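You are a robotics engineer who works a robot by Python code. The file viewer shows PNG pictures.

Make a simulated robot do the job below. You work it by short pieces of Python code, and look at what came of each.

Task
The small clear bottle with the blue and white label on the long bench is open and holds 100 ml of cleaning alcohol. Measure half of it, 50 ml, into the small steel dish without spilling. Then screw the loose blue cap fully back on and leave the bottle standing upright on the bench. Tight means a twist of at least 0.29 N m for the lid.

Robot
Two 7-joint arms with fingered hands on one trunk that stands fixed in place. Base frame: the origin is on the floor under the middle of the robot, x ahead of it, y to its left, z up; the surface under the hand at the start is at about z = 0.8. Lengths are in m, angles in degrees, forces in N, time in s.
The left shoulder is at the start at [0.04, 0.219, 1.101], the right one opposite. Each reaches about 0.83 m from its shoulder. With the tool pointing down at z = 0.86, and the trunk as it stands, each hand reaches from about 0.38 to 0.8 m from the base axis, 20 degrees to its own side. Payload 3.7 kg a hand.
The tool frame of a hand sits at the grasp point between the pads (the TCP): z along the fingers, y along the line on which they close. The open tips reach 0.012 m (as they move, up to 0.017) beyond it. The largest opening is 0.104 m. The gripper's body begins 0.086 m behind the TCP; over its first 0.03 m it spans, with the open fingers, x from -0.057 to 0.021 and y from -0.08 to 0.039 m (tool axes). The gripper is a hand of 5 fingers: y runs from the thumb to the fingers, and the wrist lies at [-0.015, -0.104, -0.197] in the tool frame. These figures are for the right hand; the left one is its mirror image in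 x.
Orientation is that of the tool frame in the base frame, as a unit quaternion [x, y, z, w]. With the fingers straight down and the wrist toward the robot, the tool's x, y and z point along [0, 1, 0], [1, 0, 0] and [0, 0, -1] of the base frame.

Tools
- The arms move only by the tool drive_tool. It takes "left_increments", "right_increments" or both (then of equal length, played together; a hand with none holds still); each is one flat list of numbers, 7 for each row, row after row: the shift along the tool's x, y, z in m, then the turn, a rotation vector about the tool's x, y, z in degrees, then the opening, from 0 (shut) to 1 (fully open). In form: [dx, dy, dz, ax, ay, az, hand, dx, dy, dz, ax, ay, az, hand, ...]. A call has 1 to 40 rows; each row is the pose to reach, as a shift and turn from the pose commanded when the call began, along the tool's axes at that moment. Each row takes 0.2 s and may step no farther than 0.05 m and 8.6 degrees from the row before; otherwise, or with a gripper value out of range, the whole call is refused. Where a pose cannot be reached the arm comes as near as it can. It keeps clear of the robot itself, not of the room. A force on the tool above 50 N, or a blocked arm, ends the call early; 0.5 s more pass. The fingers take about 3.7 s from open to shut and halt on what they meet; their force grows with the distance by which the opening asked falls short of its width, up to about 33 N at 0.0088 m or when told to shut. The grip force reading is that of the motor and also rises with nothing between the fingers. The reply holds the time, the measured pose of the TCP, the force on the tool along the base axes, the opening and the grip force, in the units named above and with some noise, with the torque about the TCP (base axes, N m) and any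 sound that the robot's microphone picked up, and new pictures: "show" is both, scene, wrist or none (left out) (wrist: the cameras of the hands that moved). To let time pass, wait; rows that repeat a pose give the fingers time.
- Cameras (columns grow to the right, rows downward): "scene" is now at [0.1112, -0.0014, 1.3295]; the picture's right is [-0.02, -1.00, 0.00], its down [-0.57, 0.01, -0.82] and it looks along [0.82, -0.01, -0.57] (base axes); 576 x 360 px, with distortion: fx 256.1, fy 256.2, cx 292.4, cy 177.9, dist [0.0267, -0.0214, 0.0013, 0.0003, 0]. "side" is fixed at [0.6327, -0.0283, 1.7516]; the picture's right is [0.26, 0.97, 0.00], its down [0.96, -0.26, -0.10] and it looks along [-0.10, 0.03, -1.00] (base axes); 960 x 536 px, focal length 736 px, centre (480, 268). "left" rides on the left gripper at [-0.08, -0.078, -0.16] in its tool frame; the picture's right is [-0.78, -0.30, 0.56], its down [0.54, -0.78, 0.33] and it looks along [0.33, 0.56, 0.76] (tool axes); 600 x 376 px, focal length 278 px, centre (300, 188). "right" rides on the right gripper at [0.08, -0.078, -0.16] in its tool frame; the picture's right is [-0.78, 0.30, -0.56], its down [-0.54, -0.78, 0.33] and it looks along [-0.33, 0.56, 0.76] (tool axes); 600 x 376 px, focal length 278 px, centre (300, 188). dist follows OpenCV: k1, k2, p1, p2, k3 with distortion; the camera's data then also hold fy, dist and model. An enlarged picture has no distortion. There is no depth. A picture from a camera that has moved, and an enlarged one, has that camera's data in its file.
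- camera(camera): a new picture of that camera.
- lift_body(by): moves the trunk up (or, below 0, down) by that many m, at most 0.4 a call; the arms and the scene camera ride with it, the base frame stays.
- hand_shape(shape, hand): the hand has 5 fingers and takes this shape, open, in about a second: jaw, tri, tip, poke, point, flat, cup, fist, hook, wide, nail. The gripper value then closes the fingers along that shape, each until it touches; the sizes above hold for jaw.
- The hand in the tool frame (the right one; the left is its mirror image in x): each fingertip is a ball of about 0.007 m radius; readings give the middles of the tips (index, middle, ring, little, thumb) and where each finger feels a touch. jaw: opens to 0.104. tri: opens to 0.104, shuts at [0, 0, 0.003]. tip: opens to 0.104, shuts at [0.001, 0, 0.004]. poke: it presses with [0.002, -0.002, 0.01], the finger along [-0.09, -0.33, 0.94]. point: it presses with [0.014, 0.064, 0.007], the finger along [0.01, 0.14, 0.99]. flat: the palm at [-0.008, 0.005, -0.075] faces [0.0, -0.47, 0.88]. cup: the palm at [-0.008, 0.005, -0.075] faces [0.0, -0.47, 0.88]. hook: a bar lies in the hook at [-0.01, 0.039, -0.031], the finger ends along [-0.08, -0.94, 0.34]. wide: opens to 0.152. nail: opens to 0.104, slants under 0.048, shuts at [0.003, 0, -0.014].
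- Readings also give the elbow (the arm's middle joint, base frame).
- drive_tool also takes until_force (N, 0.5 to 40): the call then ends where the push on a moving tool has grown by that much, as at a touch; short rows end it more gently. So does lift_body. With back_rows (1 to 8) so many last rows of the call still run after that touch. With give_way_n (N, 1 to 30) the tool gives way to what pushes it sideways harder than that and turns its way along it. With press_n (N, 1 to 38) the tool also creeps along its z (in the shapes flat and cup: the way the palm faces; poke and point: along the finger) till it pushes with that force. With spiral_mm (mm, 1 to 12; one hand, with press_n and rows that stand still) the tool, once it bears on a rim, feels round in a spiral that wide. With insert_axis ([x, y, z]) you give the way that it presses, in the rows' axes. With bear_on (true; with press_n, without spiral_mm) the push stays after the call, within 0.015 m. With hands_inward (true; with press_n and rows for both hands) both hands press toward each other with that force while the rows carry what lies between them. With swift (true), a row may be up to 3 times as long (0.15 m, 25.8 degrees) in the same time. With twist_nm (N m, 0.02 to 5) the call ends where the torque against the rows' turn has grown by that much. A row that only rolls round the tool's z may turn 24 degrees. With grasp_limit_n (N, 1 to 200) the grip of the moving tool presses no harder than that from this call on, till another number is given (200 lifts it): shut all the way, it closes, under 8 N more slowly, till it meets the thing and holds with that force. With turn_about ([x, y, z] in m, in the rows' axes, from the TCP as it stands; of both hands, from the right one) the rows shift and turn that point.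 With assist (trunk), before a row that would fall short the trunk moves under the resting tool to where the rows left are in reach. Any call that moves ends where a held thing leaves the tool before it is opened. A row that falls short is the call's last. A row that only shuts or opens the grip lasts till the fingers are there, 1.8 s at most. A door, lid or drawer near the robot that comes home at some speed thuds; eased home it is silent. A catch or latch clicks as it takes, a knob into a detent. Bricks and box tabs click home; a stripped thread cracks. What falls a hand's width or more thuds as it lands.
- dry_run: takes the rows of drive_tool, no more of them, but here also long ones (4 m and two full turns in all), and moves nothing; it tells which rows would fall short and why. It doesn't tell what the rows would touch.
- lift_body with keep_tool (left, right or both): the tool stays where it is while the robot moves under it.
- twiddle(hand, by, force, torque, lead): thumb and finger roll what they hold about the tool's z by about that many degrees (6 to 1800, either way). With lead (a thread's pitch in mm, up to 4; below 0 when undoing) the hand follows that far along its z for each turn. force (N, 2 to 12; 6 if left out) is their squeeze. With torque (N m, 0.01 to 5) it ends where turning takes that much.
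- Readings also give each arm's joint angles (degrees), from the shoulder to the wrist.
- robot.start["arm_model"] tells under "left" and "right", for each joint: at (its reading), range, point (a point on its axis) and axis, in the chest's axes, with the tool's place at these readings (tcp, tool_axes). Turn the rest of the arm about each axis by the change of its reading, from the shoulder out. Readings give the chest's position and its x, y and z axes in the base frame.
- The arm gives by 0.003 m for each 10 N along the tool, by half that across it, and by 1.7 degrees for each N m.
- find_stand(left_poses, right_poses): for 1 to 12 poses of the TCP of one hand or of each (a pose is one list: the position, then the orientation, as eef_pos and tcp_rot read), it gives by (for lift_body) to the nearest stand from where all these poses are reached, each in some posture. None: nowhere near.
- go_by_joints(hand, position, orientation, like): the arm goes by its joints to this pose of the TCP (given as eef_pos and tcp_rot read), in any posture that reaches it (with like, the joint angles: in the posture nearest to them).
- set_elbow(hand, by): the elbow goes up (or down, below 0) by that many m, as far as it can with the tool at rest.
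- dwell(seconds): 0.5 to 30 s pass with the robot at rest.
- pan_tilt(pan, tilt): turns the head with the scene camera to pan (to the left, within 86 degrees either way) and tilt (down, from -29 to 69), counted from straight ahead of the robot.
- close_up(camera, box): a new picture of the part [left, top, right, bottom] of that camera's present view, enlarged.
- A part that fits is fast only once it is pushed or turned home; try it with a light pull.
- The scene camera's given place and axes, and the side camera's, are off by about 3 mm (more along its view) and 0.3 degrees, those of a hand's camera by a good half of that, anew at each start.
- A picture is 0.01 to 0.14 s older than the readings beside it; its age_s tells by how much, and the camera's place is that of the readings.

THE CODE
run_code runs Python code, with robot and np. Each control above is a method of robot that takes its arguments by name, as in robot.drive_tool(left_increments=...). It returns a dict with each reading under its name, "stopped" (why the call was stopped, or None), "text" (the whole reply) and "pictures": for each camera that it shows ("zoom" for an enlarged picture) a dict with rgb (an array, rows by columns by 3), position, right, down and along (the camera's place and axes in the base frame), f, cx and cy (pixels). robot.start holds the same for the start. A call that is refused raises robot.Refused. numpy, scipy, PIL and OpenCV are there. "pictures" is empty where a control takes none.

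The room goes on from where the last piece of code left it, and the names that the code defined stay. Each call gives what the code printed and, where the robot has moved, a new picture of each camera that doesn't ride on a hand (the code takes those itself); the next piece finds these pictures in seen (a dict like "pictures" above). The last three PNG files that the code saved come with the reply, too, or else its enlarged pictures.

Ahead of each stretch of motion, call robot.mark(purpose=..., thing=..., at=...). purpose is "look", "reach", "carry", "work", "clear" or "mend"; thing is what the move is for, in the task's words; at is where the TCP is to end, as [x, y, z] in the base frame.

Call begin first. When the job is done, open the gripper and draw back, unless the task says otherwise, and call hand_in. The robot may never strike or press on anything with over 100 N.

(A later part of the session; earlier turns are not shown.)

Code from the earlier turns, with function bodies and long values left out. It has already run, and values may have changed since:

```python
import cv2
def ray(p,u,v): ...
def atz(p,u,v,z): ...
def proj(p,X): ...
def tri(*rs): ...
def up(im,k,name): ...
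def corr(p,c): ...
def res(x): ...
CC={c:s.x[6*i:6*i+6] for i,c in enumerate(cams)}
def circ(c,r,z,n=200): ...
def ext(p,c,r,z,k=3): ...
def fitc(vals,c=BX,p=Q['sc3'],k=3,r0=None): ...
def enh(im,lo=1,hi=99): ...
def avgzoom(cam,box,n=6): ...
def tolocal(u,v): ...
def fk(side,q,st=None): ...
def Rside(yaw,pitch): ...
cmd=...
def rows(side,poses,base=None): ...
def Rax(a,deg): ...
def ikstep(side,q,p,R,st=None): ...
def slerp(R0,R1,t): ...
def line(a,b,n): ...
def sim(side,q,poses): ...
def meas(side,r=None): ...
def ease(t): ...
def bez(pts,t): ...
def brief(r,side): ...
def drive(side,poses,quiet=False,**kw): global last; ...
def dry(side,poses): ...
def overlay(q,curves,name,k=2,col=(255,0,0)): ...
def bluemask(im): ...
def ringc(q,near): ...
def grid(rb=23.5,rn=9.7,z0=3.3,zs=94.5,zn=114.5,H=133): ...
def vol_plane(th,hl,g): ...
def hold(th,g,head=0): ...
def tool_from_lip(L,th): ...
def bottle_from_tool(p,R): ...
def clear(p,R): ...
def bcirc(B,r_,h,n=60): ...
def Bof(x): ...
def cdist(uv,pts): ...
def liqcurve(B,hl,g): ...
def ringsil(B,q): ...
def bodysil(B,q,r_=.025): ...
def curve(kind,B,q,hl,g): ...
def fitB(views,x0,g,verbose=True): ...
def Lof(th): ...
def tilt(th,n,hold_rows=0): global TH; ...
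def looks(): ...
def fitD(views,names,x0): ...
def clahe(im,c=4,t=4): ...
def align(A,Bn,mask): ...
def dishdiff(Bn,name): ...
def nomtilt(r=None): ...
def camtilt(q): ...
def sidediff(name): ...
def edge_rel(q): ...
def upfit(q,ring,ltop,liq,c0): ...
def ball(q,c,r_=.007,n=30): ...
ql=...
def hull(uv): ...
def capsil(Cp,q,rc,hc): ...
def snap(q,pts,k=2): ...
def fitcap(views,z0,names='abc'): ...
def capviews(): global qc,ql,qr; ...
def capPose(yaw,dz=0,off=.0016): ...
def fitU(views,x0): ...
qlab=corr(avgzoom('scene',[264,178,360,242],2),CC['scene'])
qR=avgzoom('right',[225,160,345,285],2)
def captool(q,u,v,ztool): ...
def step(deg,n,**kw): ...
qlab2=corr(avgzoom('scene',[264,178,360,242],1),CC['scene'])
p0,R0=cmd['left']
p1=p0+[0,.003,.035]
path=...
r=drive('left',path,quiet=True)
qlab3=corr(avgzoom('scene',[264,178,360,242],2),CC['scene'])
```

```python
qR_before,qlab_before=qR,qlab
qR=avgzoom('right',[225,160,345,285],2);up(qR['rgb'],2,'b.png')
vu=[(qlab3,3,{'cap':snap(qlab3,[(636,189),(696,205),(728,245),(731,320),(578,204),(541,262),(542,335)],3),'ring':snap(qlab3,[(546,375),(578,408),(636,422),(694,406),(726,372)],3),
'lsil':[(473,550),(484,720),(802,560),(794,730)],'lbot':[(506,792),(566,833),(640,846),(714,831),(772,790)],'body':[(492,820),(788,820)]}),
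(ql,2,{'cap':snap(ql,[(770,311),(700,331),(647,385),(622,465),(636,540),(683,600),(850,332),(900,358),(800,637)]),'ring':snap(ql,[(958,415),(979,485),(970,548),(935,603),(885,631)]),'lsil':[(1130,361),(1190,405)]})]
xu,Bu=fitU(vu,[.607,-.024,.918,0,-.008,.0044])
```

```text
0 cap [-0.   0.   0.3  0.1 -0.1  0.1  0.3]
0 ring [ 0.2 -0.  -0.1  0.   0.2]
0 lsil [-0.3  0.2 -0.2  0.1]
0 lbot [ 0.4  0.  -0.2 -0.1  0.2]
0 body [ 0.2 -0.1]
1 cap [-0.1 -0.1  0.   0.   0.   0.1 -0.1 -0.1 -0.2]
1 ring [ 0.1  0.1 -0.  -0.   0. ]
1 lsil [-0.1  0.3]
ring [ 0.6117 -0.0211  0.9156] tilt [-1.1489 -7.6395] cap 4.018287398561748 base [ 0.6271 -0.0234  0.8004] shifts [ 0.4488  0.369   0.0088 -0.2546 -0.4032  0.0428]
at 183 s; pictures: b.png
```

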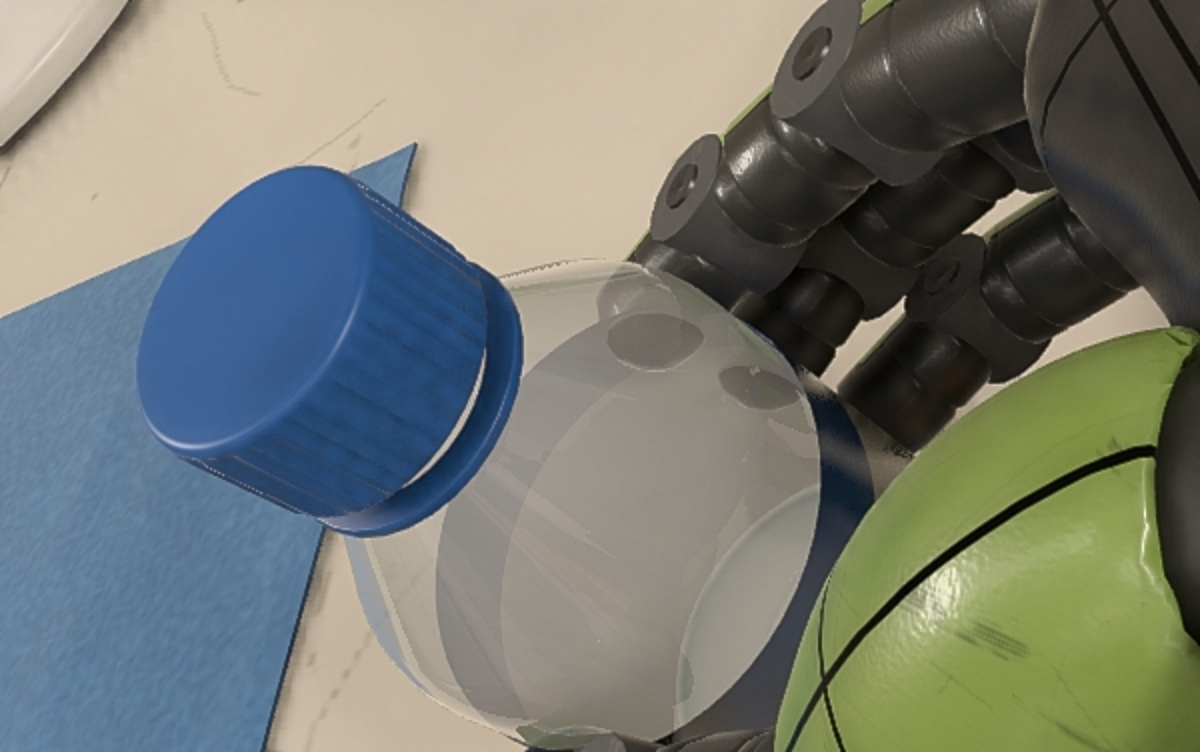

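```python
cmd['right']=meas('right');p0,R0=cmd['right'];p1=p0+[.0055,-.0005,.003]
robot.mark(purpose='clear',thing='the small clear bottle',at=p1.tolist())
ts=np.linspace(0,1,13)[1:]
path=[(p0+np.array([.0055,-.0005,0])*ease(min(1,t*1.8))+[0,0,.003*ease(t)],R0,0.33+0.37*t**1.3) for t in ts]
r=drive('right',path)
qR=avgzoom('right',[225,160,345,285],3);up(qR['rgb'],2,'b.png')
ql=avgzoom('left',[300,215,420,305],3);up(ql['rgb'],2,'a.png')
qlab=corr(avgzoom('scene',[264,178,360,242],3),CC['scene']);up(qlab['rgb'],3,'c.png')
```

```text
t 187.6 stopped None
   right_eef_pos [0.6304, -0.0231, 0.8791]
   right_tcp_rot [0.648, 0.52, 0.422, -0.362]
   right_wrist_force [0.0, -0.4, -0.3]
   right_wrist_torque [0.04, -0.03, -0.03]
   right_grip_width 0.0731
   right_gripper_force 0.0
   right_shape jaw
   right_fingertips [[0.0063, 0.0435, 0.0036], [-0.0106, 0.0426, 0.0039], [-0.0267, 0.0437, 0.0], [-0.0417, 0.0432, -0.0124], [-0.0006, -0.0443, 0.0027]]
   right_joint angles [49.3, 30.9, -55.7, 84.8, -128.9, 24.6, -98.6]
   right_elbow [0.2594, -0.3657, 0.9266]
   right joints allow a turn about the tool's z of [120.0, -90.0]
   chest position [0.0036, -0.001, 1.101]
   err [2.  0.4 0. ] [-0.0216 -0.2238  0.044 ]
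at 188 s; pictures: scene, side, b.png, a.png, c.png
```

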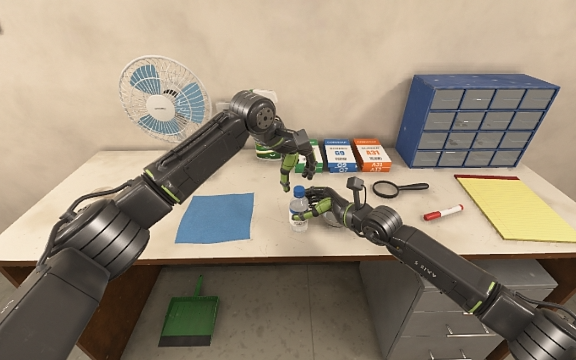

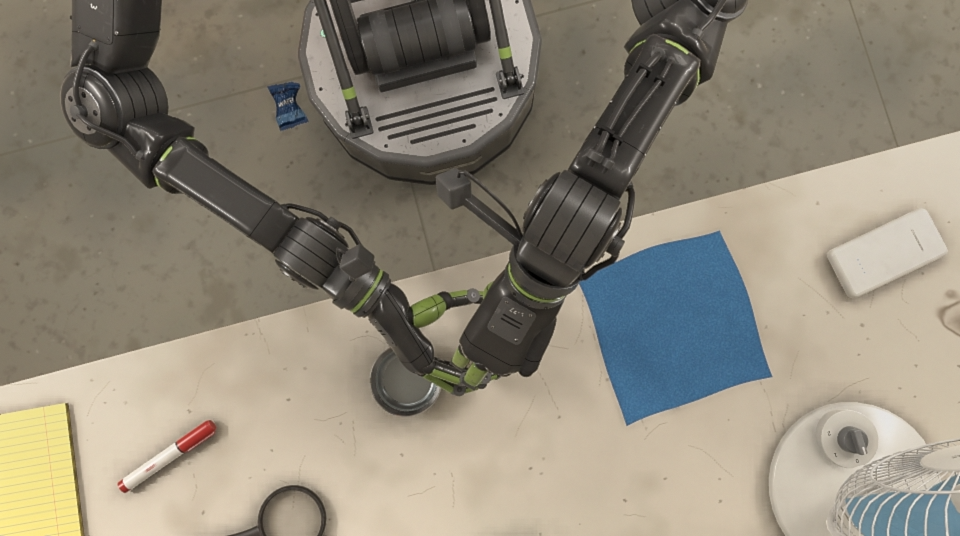

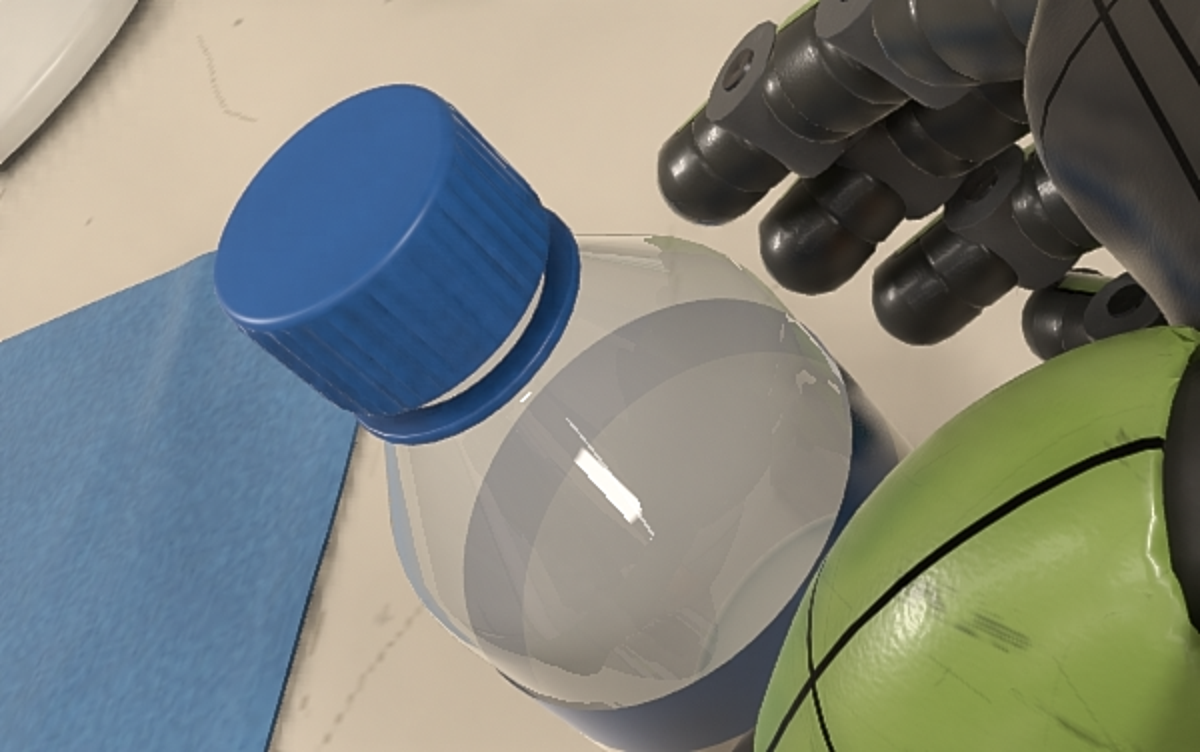

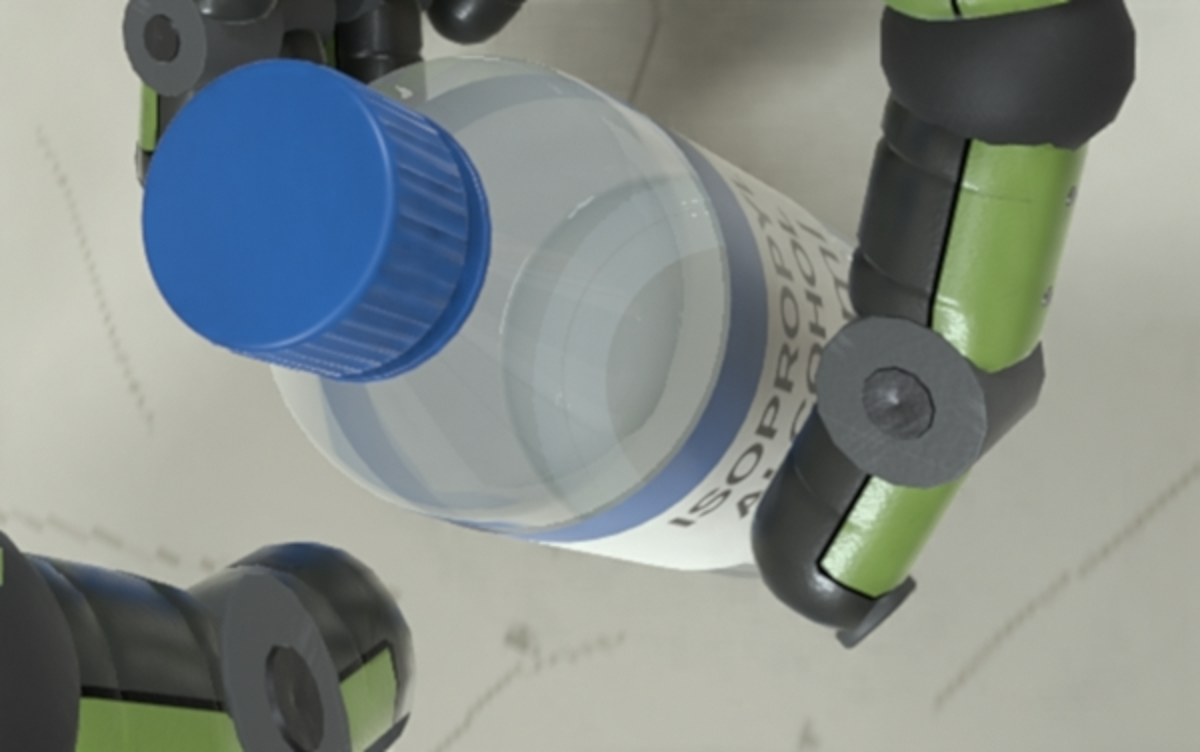

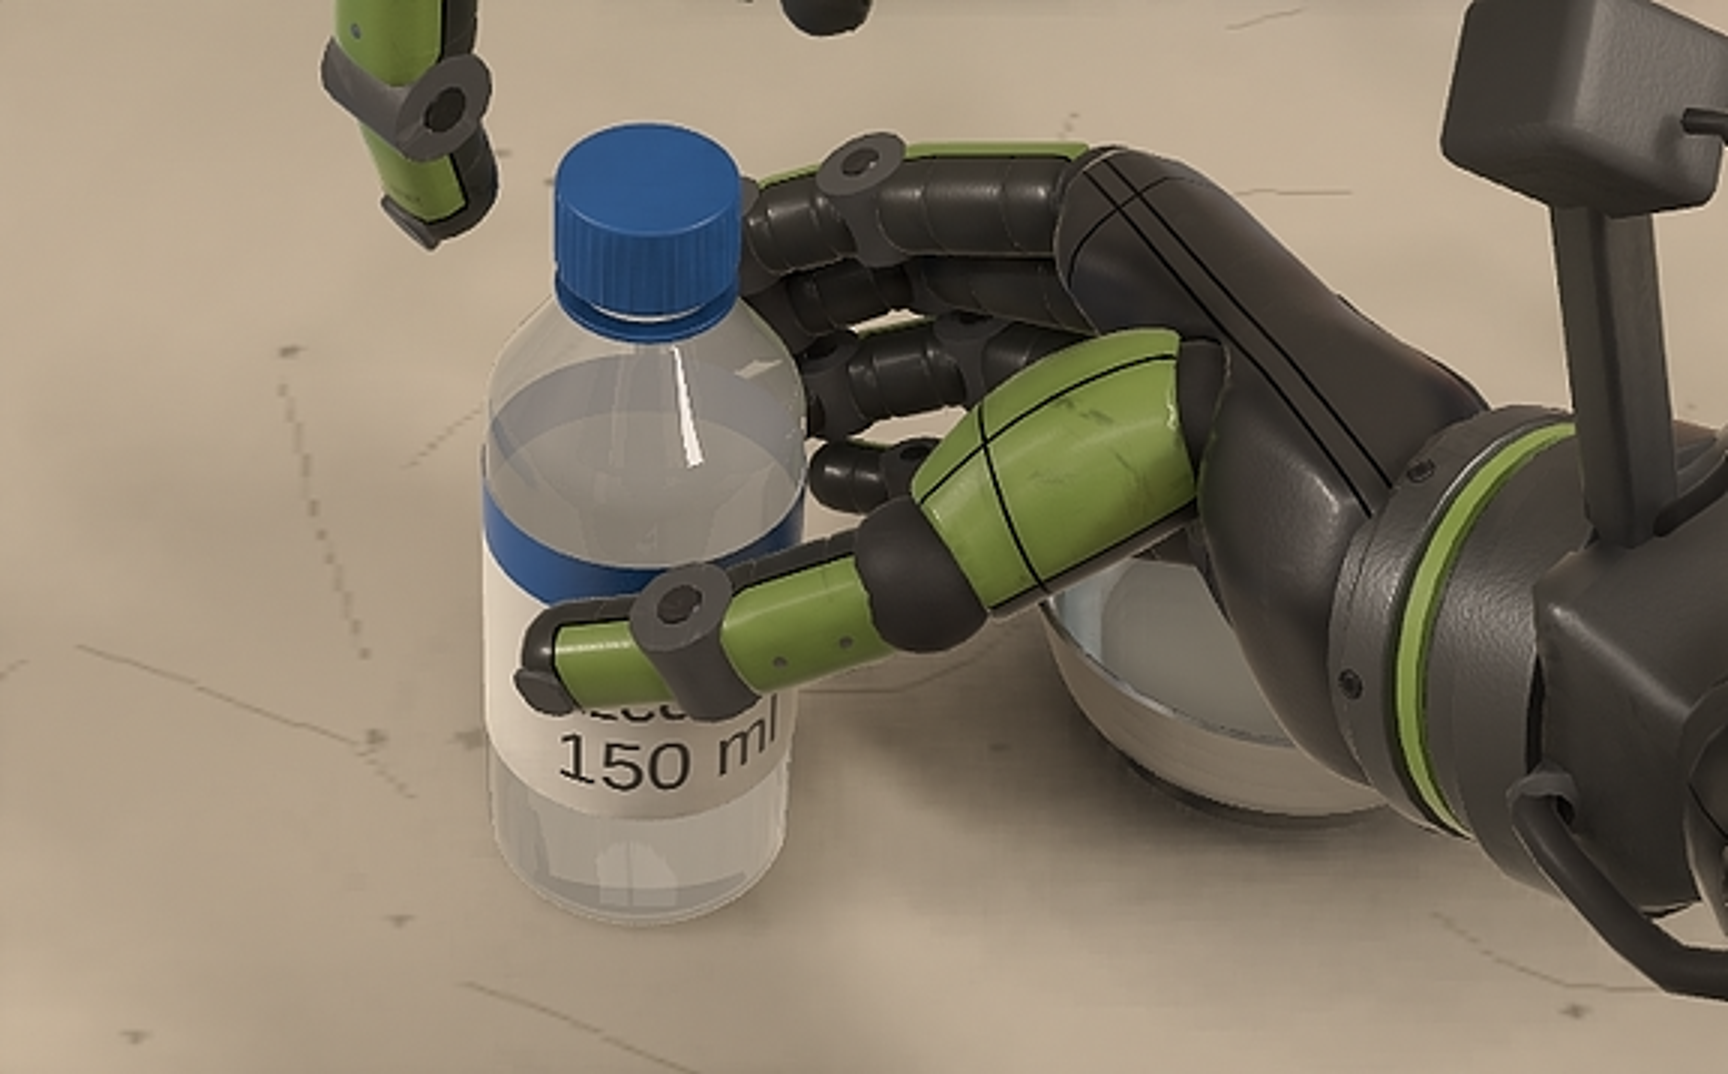

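```python
vb=[(qlab_before,3,{'cap':snap(qlab_before,[(648,152),(707,166),(739,203),(741,270),(591,165),(553,218),(554,288)],3),'ring':snap(qlab_before,[(557,332),(590,365),(648,377),(705,362),(737,329)],3),
'lsil':[(481,530),(486,720),(808,545),(798,740)],'lbot':[(508,800),(568,840),(643,853),(718,839),(778,800)],'body':[(494,840),(793,840)]}),
(qR_before,2,{'cap':snap(qR_before,[(370,75),(303,94),(238,149),(195,217),(182,272),(195,312),(433,104),(498,169),(258,364),(303,393)]),'ring':snap(qR_before,[(539,215),(553,255),(535,327),(486,389),(433,425),(383,439),(345,427)]),
'ltop':[(823,367),(832,425),(823,490),(796,550),(747,615),(689,668),(638,694),(600,321),(540,363),(485,431),(452,505),(443,575)]})]
va=[(qlab,3,{'cap':snap(qlab,[(648,123),(707,137),(738,172),(740,240),(592,136),(556,186),(556,258)],3),'ring':snap(qlab,[(558,298),(590,331),(648,343),(704,328),(736,296)],3),
'lsil':[(481,500),(485,690),(805,515),(795,715)],'lbot':[(507,767),(566,807),(640,820),(715,806),(775,767)],'body':[(493,810),(789,810)]}),
(qR,2,{'cap':snap(qR,[(403,84),(336,103),(270,157),(227,223),(214,275),(227,315),(465,113),(528,178),(290,368),(333,397)]),'ring':snap(qR,[(567,224),(580,263),(563,333),(514,395),(461,431),(412,445),(374,433)]),
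'ltop':[(842,372),(851,430),(842,495),(815,555),(766,620),(708,672),(650,702),(590,710),(710,298),(620,328),(560,370),(505,437),(472,510),(464,580)]})]
import io,contextlib
with contextlib.redirect_stdout(io.StringIO()):
    xb,Bb_=fitU(vb,[.621,-.024,.916,0,0,.0044]);xa,Ba_=fitU(va,[.628,-.024,.916,0,0,.0044])
for x in(xb,xa):print(x[:3],x[3:6]*1e3)
def unwrap(q,sh,B,r_,hs,a0,a1):
    q=dict(q);q['position']=q['position']+sh;a=np.radians(np.arange(a0,a1,.125))
    X=np.stack([np.stack([r_*np.cos(a),r_*np.sin(a),h+0*a],-1) for h in hs])@B[1].T+B[0];uv=proj(q,X).astype(np.float32)-.5
    return cv2.remap(q['rgb'].astype(np.float32).mean(2),uv[...,0],uv[...,1],cv2.INTER_CUBIC)
def nrm(a): a=a-cv2.GaussianBlur(a,(0,0),60);return a/a.std()
ims=[]
for nm,args in(('cap',[(qR_before,xb[9:12],Bb_,.014,np.linspace(.1345,.122,140),165,285),(qR,xa[9:12],Ba_,.014,np.linspace(.1345,.122,140),165,285)]),('label',[(qlab_before,xb[6:9],Bb_,.0256,np.linspace(.047,.030,140),120,240),(qlab,xa[6:9],Ba_,.0256,np.linspace(.047,.030,140),120,240)])):
    A_,B_=[nrm(unwrap(*a)) for a in args];ims+=[A_,B_]
    cc=[(A_[:,200:-200]*np.roll(B_,-s,1)[:,200:-200]).mean() for s in range(-200,201)]
    pk=[(round((i-200)/8,1),round(float(cc[i]),2)) for i in range(1,400) if cc[i]>cc[i-1] and cc[i]>cc[i+1]];print(nm,sorted(pk,key=lambda p:-p[1])[:5])
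up(np.clip(128+np.vstack(ims)*45,0,255).astype(np.uint8),1.5,'a.png')
```

```text
[ 0.6202 -0.0235  0.9159] [-0.4679 -0.0075  4.3218]
[ 0.6285 -0.0233  0.9148] [-0.1495  0.4968  4.3947]
cap [(2.2, 0.7), (21.2, 0.4), (11.4, 0.3), (-6.8, 0.29), (-16.5, 0.25)]
label [(3.8, 1.01), (20.5, 0.35), (14.4, 0.22), (-12.4, 0.17), (-7.5, 0.14)]
at 188 s; pictures: a.png
```

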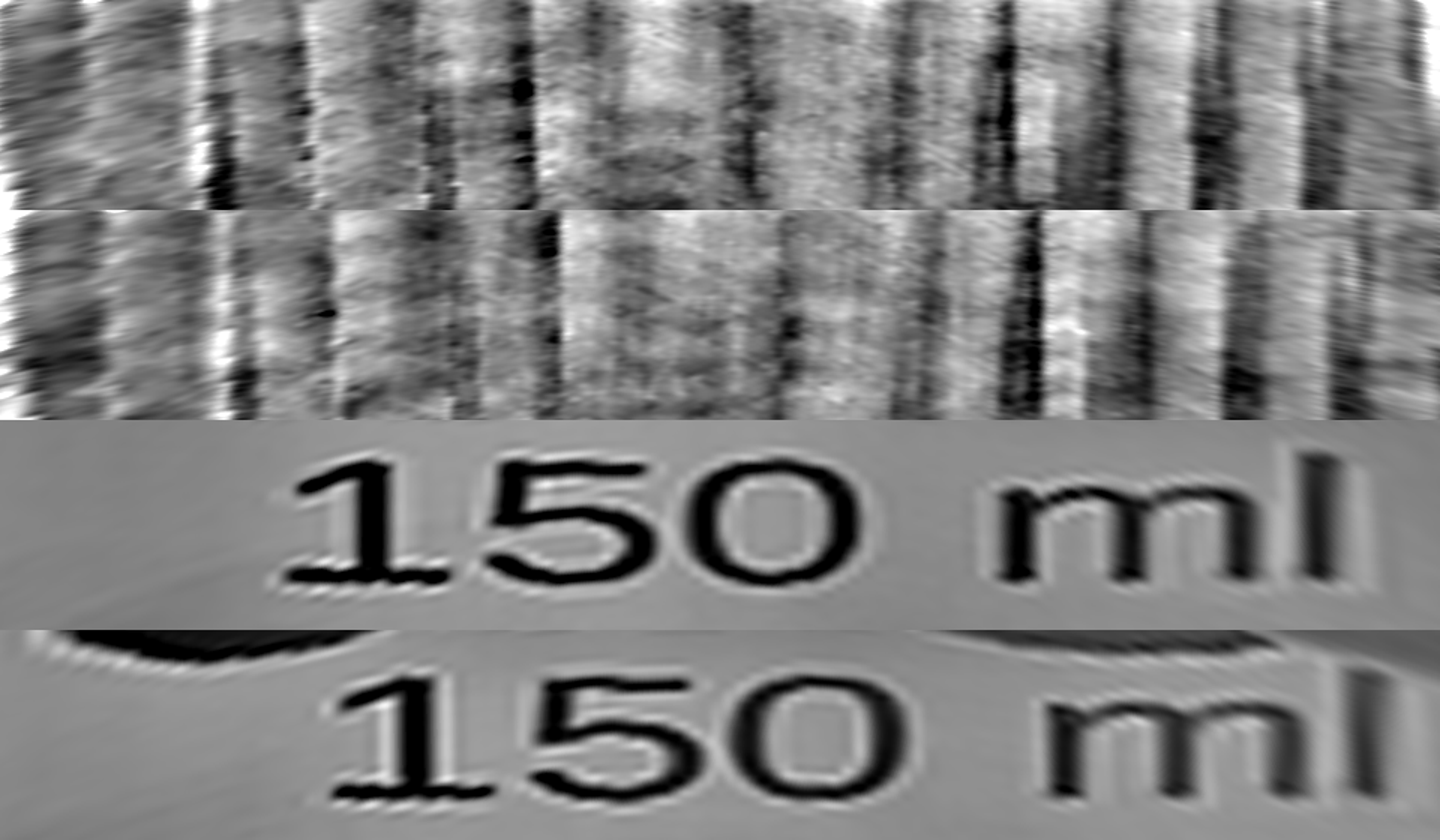

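```python
vm=[(qlab2,3,{'cap':snap(qlab2,[(668,143),(727,158),(759,196),(759,262),(612,155),(588,177)],3),'ring':snap(qlab2,[(610,358),(665,368),(722,353),(753,320)],3),
'lsil':[(490,510),(486,710),(817,535),(796,735)],'lbot':[(506,790),(565,830),(640,843),(715,829),(775,790)],'body':[(488,830),(787,830)]})]
xm,Bm_=fitU(vm,[.624,-.026,.916,0,0,.0044])
ims=[]
for nm,r_,hs,a0,a1 in(('cap',.014,np.linspace(.1335,.123,100),160,250),('label',.0256,np.linspace(.046,.031,100),135,225)):
    U=[nrm(unwrap(q,x[6:9],B_,r_,hs,a0,a1)) for q,x,B_ in((qlab_before,xb,Bb_),(qlab2,xm,Bm_),(qlab,xa,Ba_))];ims+=U
    for i,j in((0,1),(1,2),(0,2)):
        cc=[(U[i][:,130:-130]*np.roll(U[j],-s,1)[:,130:-130]).mean() for s in range(-130,131)]
        pk=[(round((k-130)/8,1),round(float(cc[k]),2)) for k in range(1,260) if cc[k]>cc[k-1] and cc[k]>cc[k+1]];print(nm,i,j,sorted(pk,key=lambda p:-p[1])[:4])
up(np.clip(128+np.vstack(ims)*45,0,255).astype(np.uint8),1.5,'a.png')
```

```text
0 cap [-0.2  0.1  0.1 -0.  -0.2  0.4]
0 ring [ 0.3 -0.2 -0.1  0.2]
0 lsil [-0.   0.2 -0.5  0.2]
0 lbot [ 0.6  0.4 -0.1 -0.5 -0.3]
0 body [ 0.4 -0.2]
ring [ 0.6228 -0.0262  0.9149] tilt [1.565  0.3246] cap 3.9690163751625707 base [ 0.6221 -0.0231  0.7986] shifts [-0.0001  0.001  -0.0004]
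cap 0 1 [(-6.9, 0.61), (11.2, 0.34), (1.5, 0.18), (-14.8, 0.17)]
cap 1 2 [(8.9, 0.63), (-9.4, 0.41), (0.6, 0.25)]
cap 0 2 [(2.1, 0.61), (10.0, 0.35), (-6.6, 0.21)]
label 0 1 [(-3.5, 1.06), (13.4, 0.32), (-14.8, 0.24), (7.0, 0.24)]
label 1 2 [(7.1, 0.85), (-9.2, 0.29), (-4.2, 0.22), (-14.0, 0.07)]
label 0 2 [(3.6, 0.82), (-12.4, 0.23), (-7.6, 0.18), (14.1, 0.17)]
at 188 s; pictures: a.png
```

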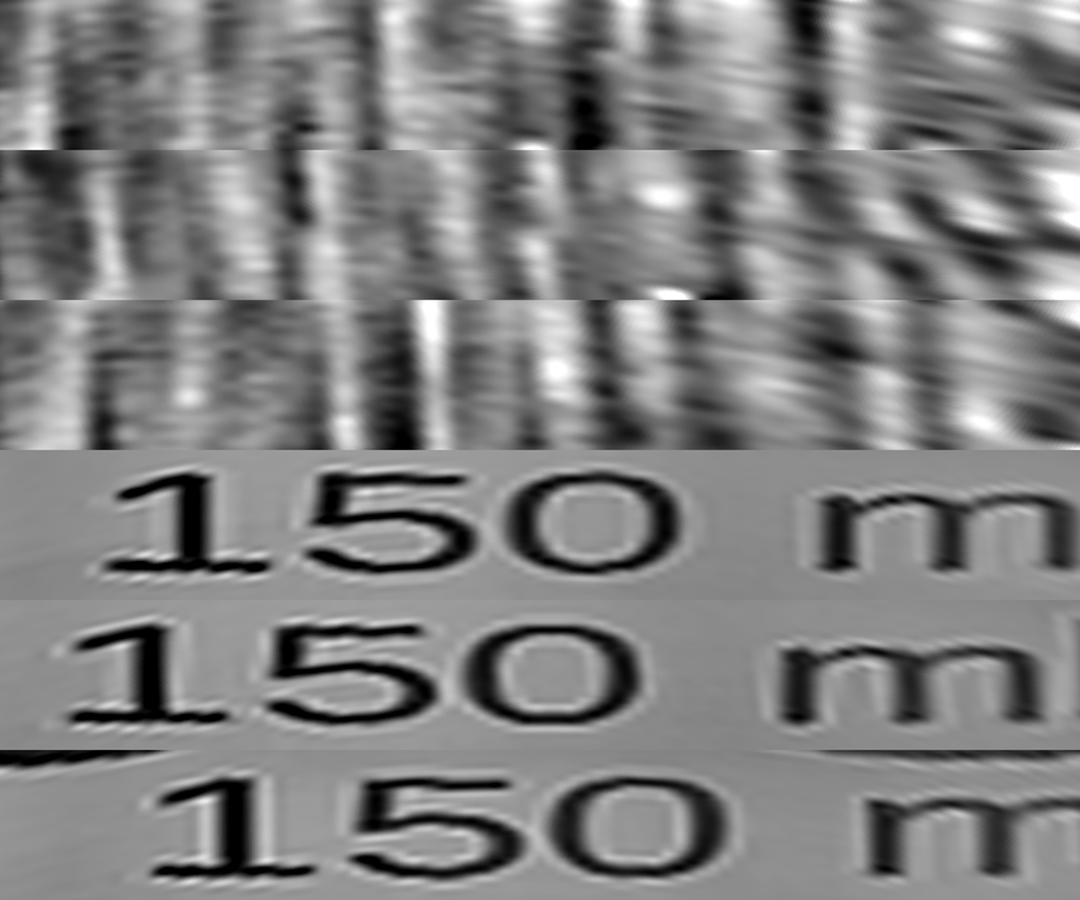

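```python
cmd['right']=meas('right');cmd['left']=meas('left')
pr,Rr=cmd['right'];pl,Rl=cmd['left'];er=np.array([.575,-.22,1.0]);el=np.array([.56,.14,1.05]);ts=np.linspace(0,1,15)[1:]
PR=[(bez([pr,pr-Rr[:,2]*.11+[0,0,.015],er],ease(t)),Rr,min(1,.7+.5*t)) for t in ts]
PL=[(bez([pl,pl+[0,.03,.06],el],ease(t)),Rl,min(1,.55+.7*t)) for t in ts]
kw=dict(left_increments=rows('left',PL),right_increments=rows('right',PR))
d=robot.dry_run(**kw);print(d['text'])
if 'every row is in reach' in d['text']:
    robot.mark(purpose='clear',thing='the small clear bottle',at=er.tolist())
    r=robot.drive_tool(**kw);last=r;print(r['text'])
qf=corr(avgzoom('scene',[275,178,370,238],3),CC['scene']);up(qf['rgb'],3,'a.png')
sf=avgzoom('side',[330,290,560,440],3);up(sf['rgb'],1.5,'b.png')
rf=robot.camera(camera='right')['pictures']['right'];up(rf['rgb'],2,'c.png')
```

```text
every row is in reach
left fingertips at the last pose, as now bent (base frame): [[0.579, 0.108, 1.046], [0.59, 0.121, 1.046], [0.572, 0.162, 1.106], [0.58, 0.172, 1.112], [0.533, 0.165, 1.047]]
right fingertips at the last pose, as now bent (base frame): [[0.617, -0.223, 1.002], [0.615, -0.23, 0.986], [0.614, -0.239, 0.973], [0.61, -0.257, 0.964], [0.531, -0.209, 0.999]]
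time: 190.9
left_eef_pos: [0.5602, 0.1394, 1.0478]
left_tcp_rot: [0.92, 0.392, -0.001, 0.0]
left_wrist_force: [0.6, 0.4, 0.1]
left_wrist_torque: [-0.03, 0.01, 0.03]
left_grip_width: 0.1037
left_gripper_force: 0.0
left_shape: tri
left_fingertips: [[-0.0082, 0.0587, 0.004], [0.0089, 0.0585, 0.0041], [0.0247, -0.007, -0.0557], [0.0378, -0.0078, -0.0613], [0.0004, -0.0595, 0.0013]]
left_joint angles: [82.6, 33.7, -49.0, 85.4, 77.9, -88.8, 1.6]
left_elbow: [0.3111, 0.382, 1.0813]
right_eef_pos: [0.5751, -0.2204, 0.9977]
right_tcp_rot: [0.649, 0.52, 0.421, -0.362]
right_wrist_force: [0.0, 0.3, -0.4]
right_wrist_torque: [0.02, 0.0, -0.05]
right_grip_width: 0.0975
right_gripper_force: 0.0
right_shape: jaw
right_fingertips: [[0.006, 0.0569, 0.0035], [-0.0106, 0.0588, 0.0038], [-0.0282, 0.0597, 0.0003], [-0.0427, 0.0564, -0.0194], [-0.0001, -0.0592, 0.0021]]
right_joint angles: [52.6, 64.4, -47.6, 98.6, -80.7, 31.2, -127.0]
right_elbow: [0.1676, -0.4995, 1.0205]
left joints allow a turn about the tool's z of: [70.0, -150.0]
right joints allow a turn about the tool's z of: [140.0, -20.0]
trunk travel left (down, up): [-0.339, 0.132]
chest position: [0.0036, -0.0003, 1.1006]
chest axes: [[1.0, 0.0, -0.0022], [0.0, 1.0, 0.0009], [0.0022, -0.0009, 1.0]]
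head pan, tilt: [-1.0, 34.8]
at 192 s; pictures: scene, side, a.png, b.png, c.png
```

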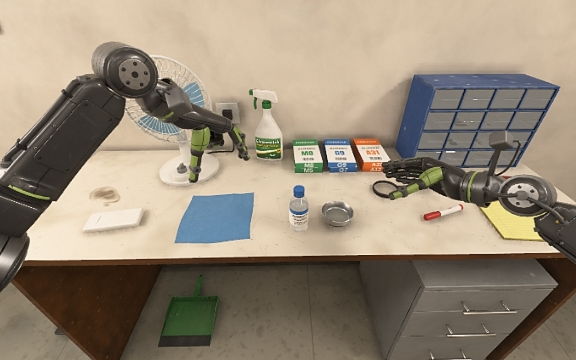

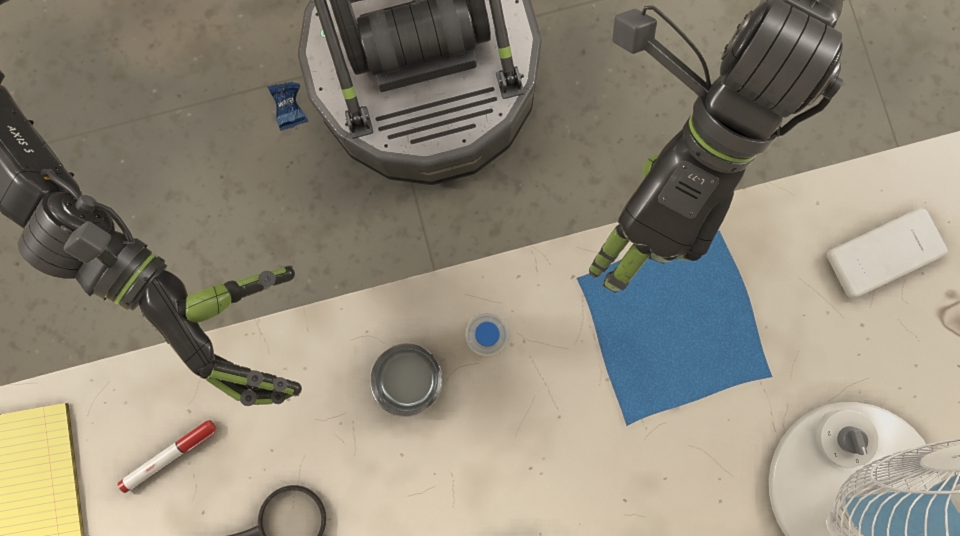

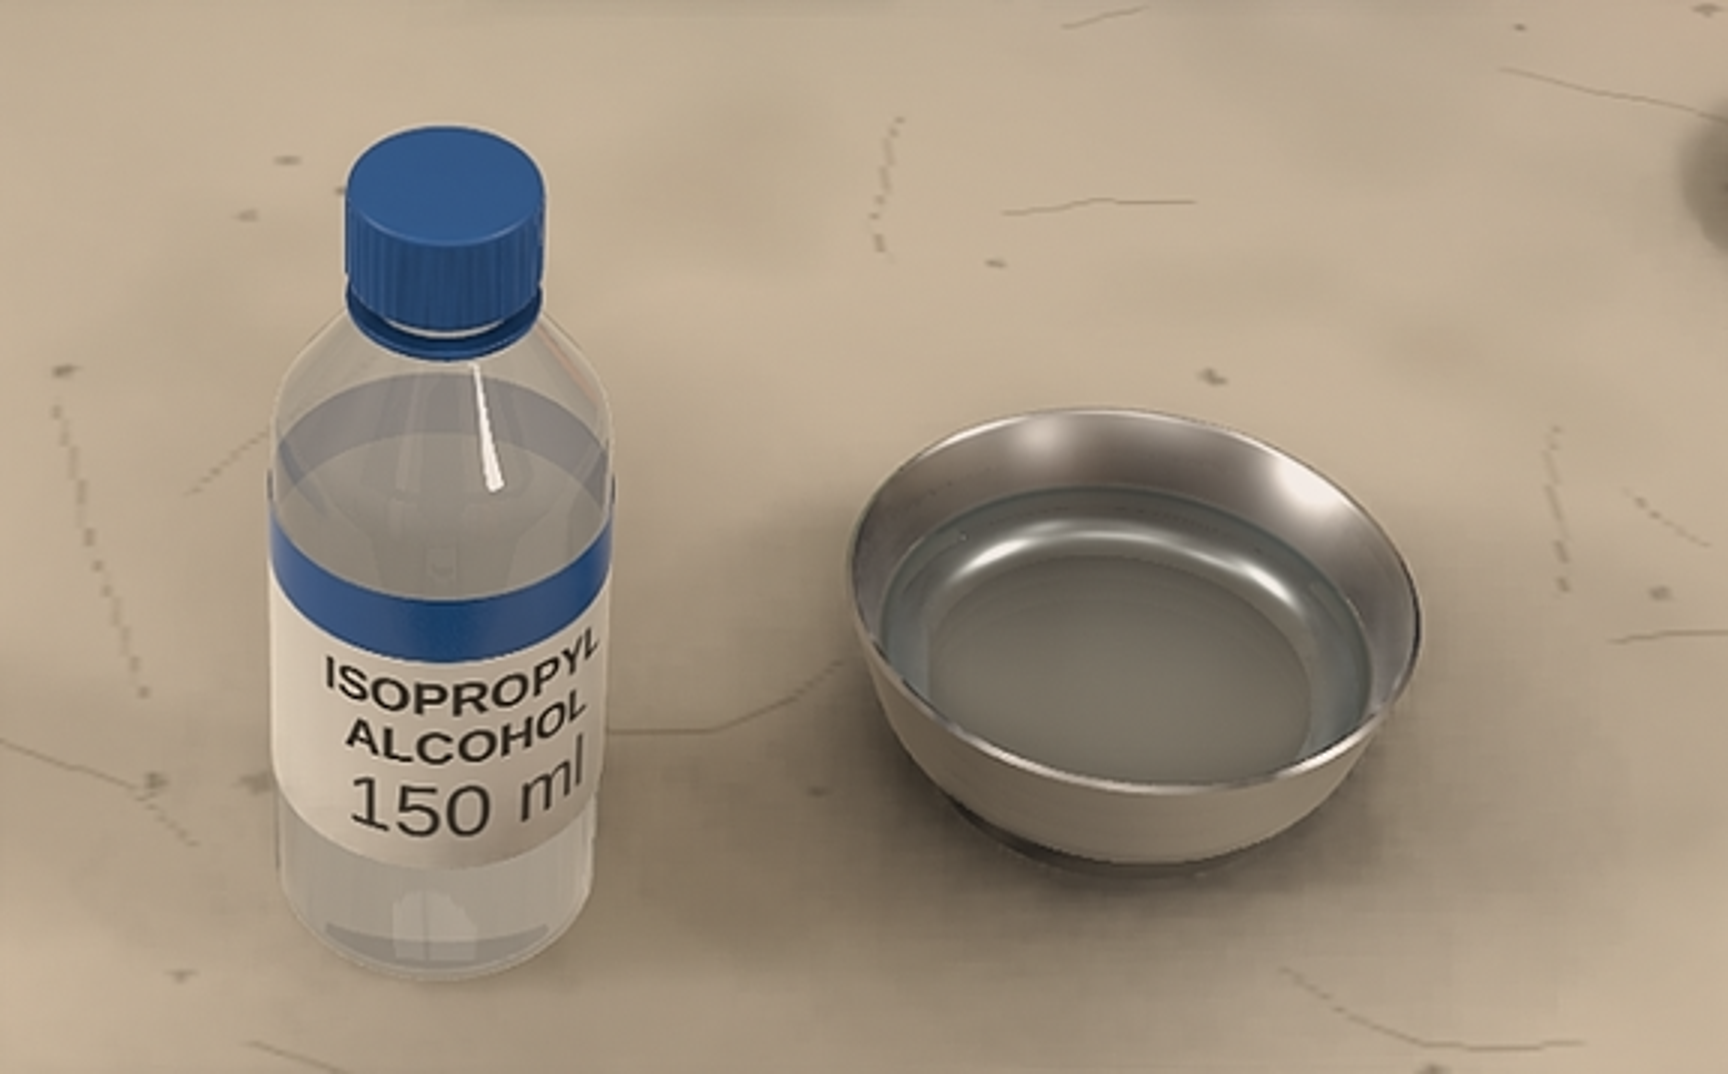

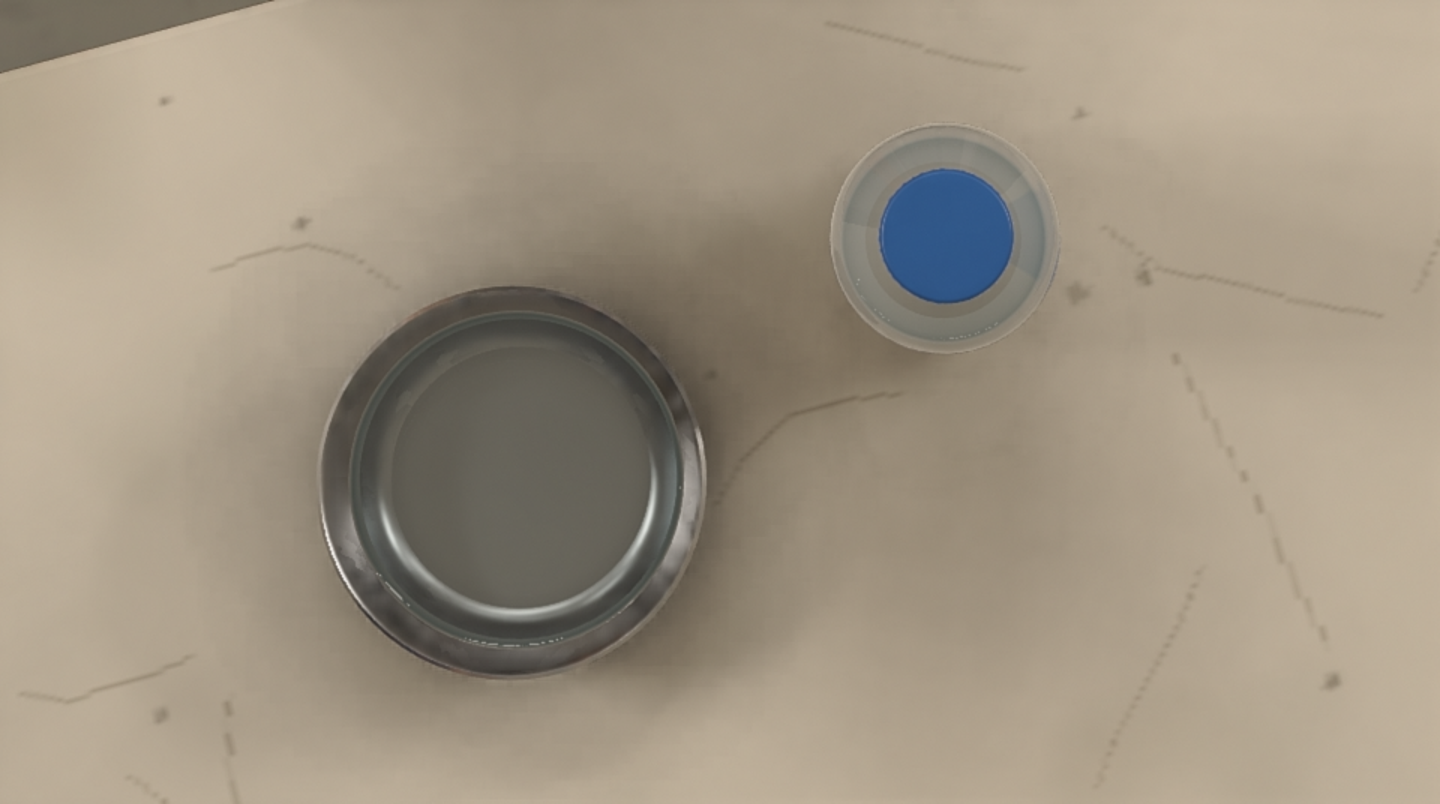

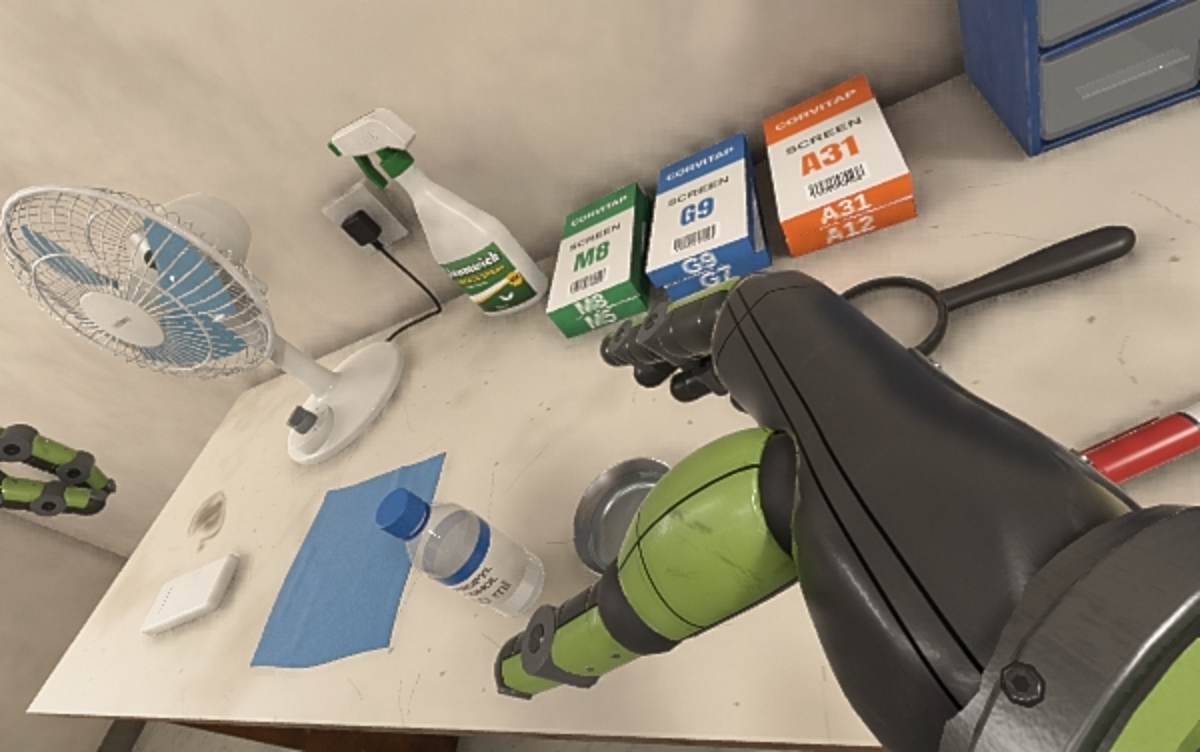

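Request:
hand_in()

```text
Handed in.
```

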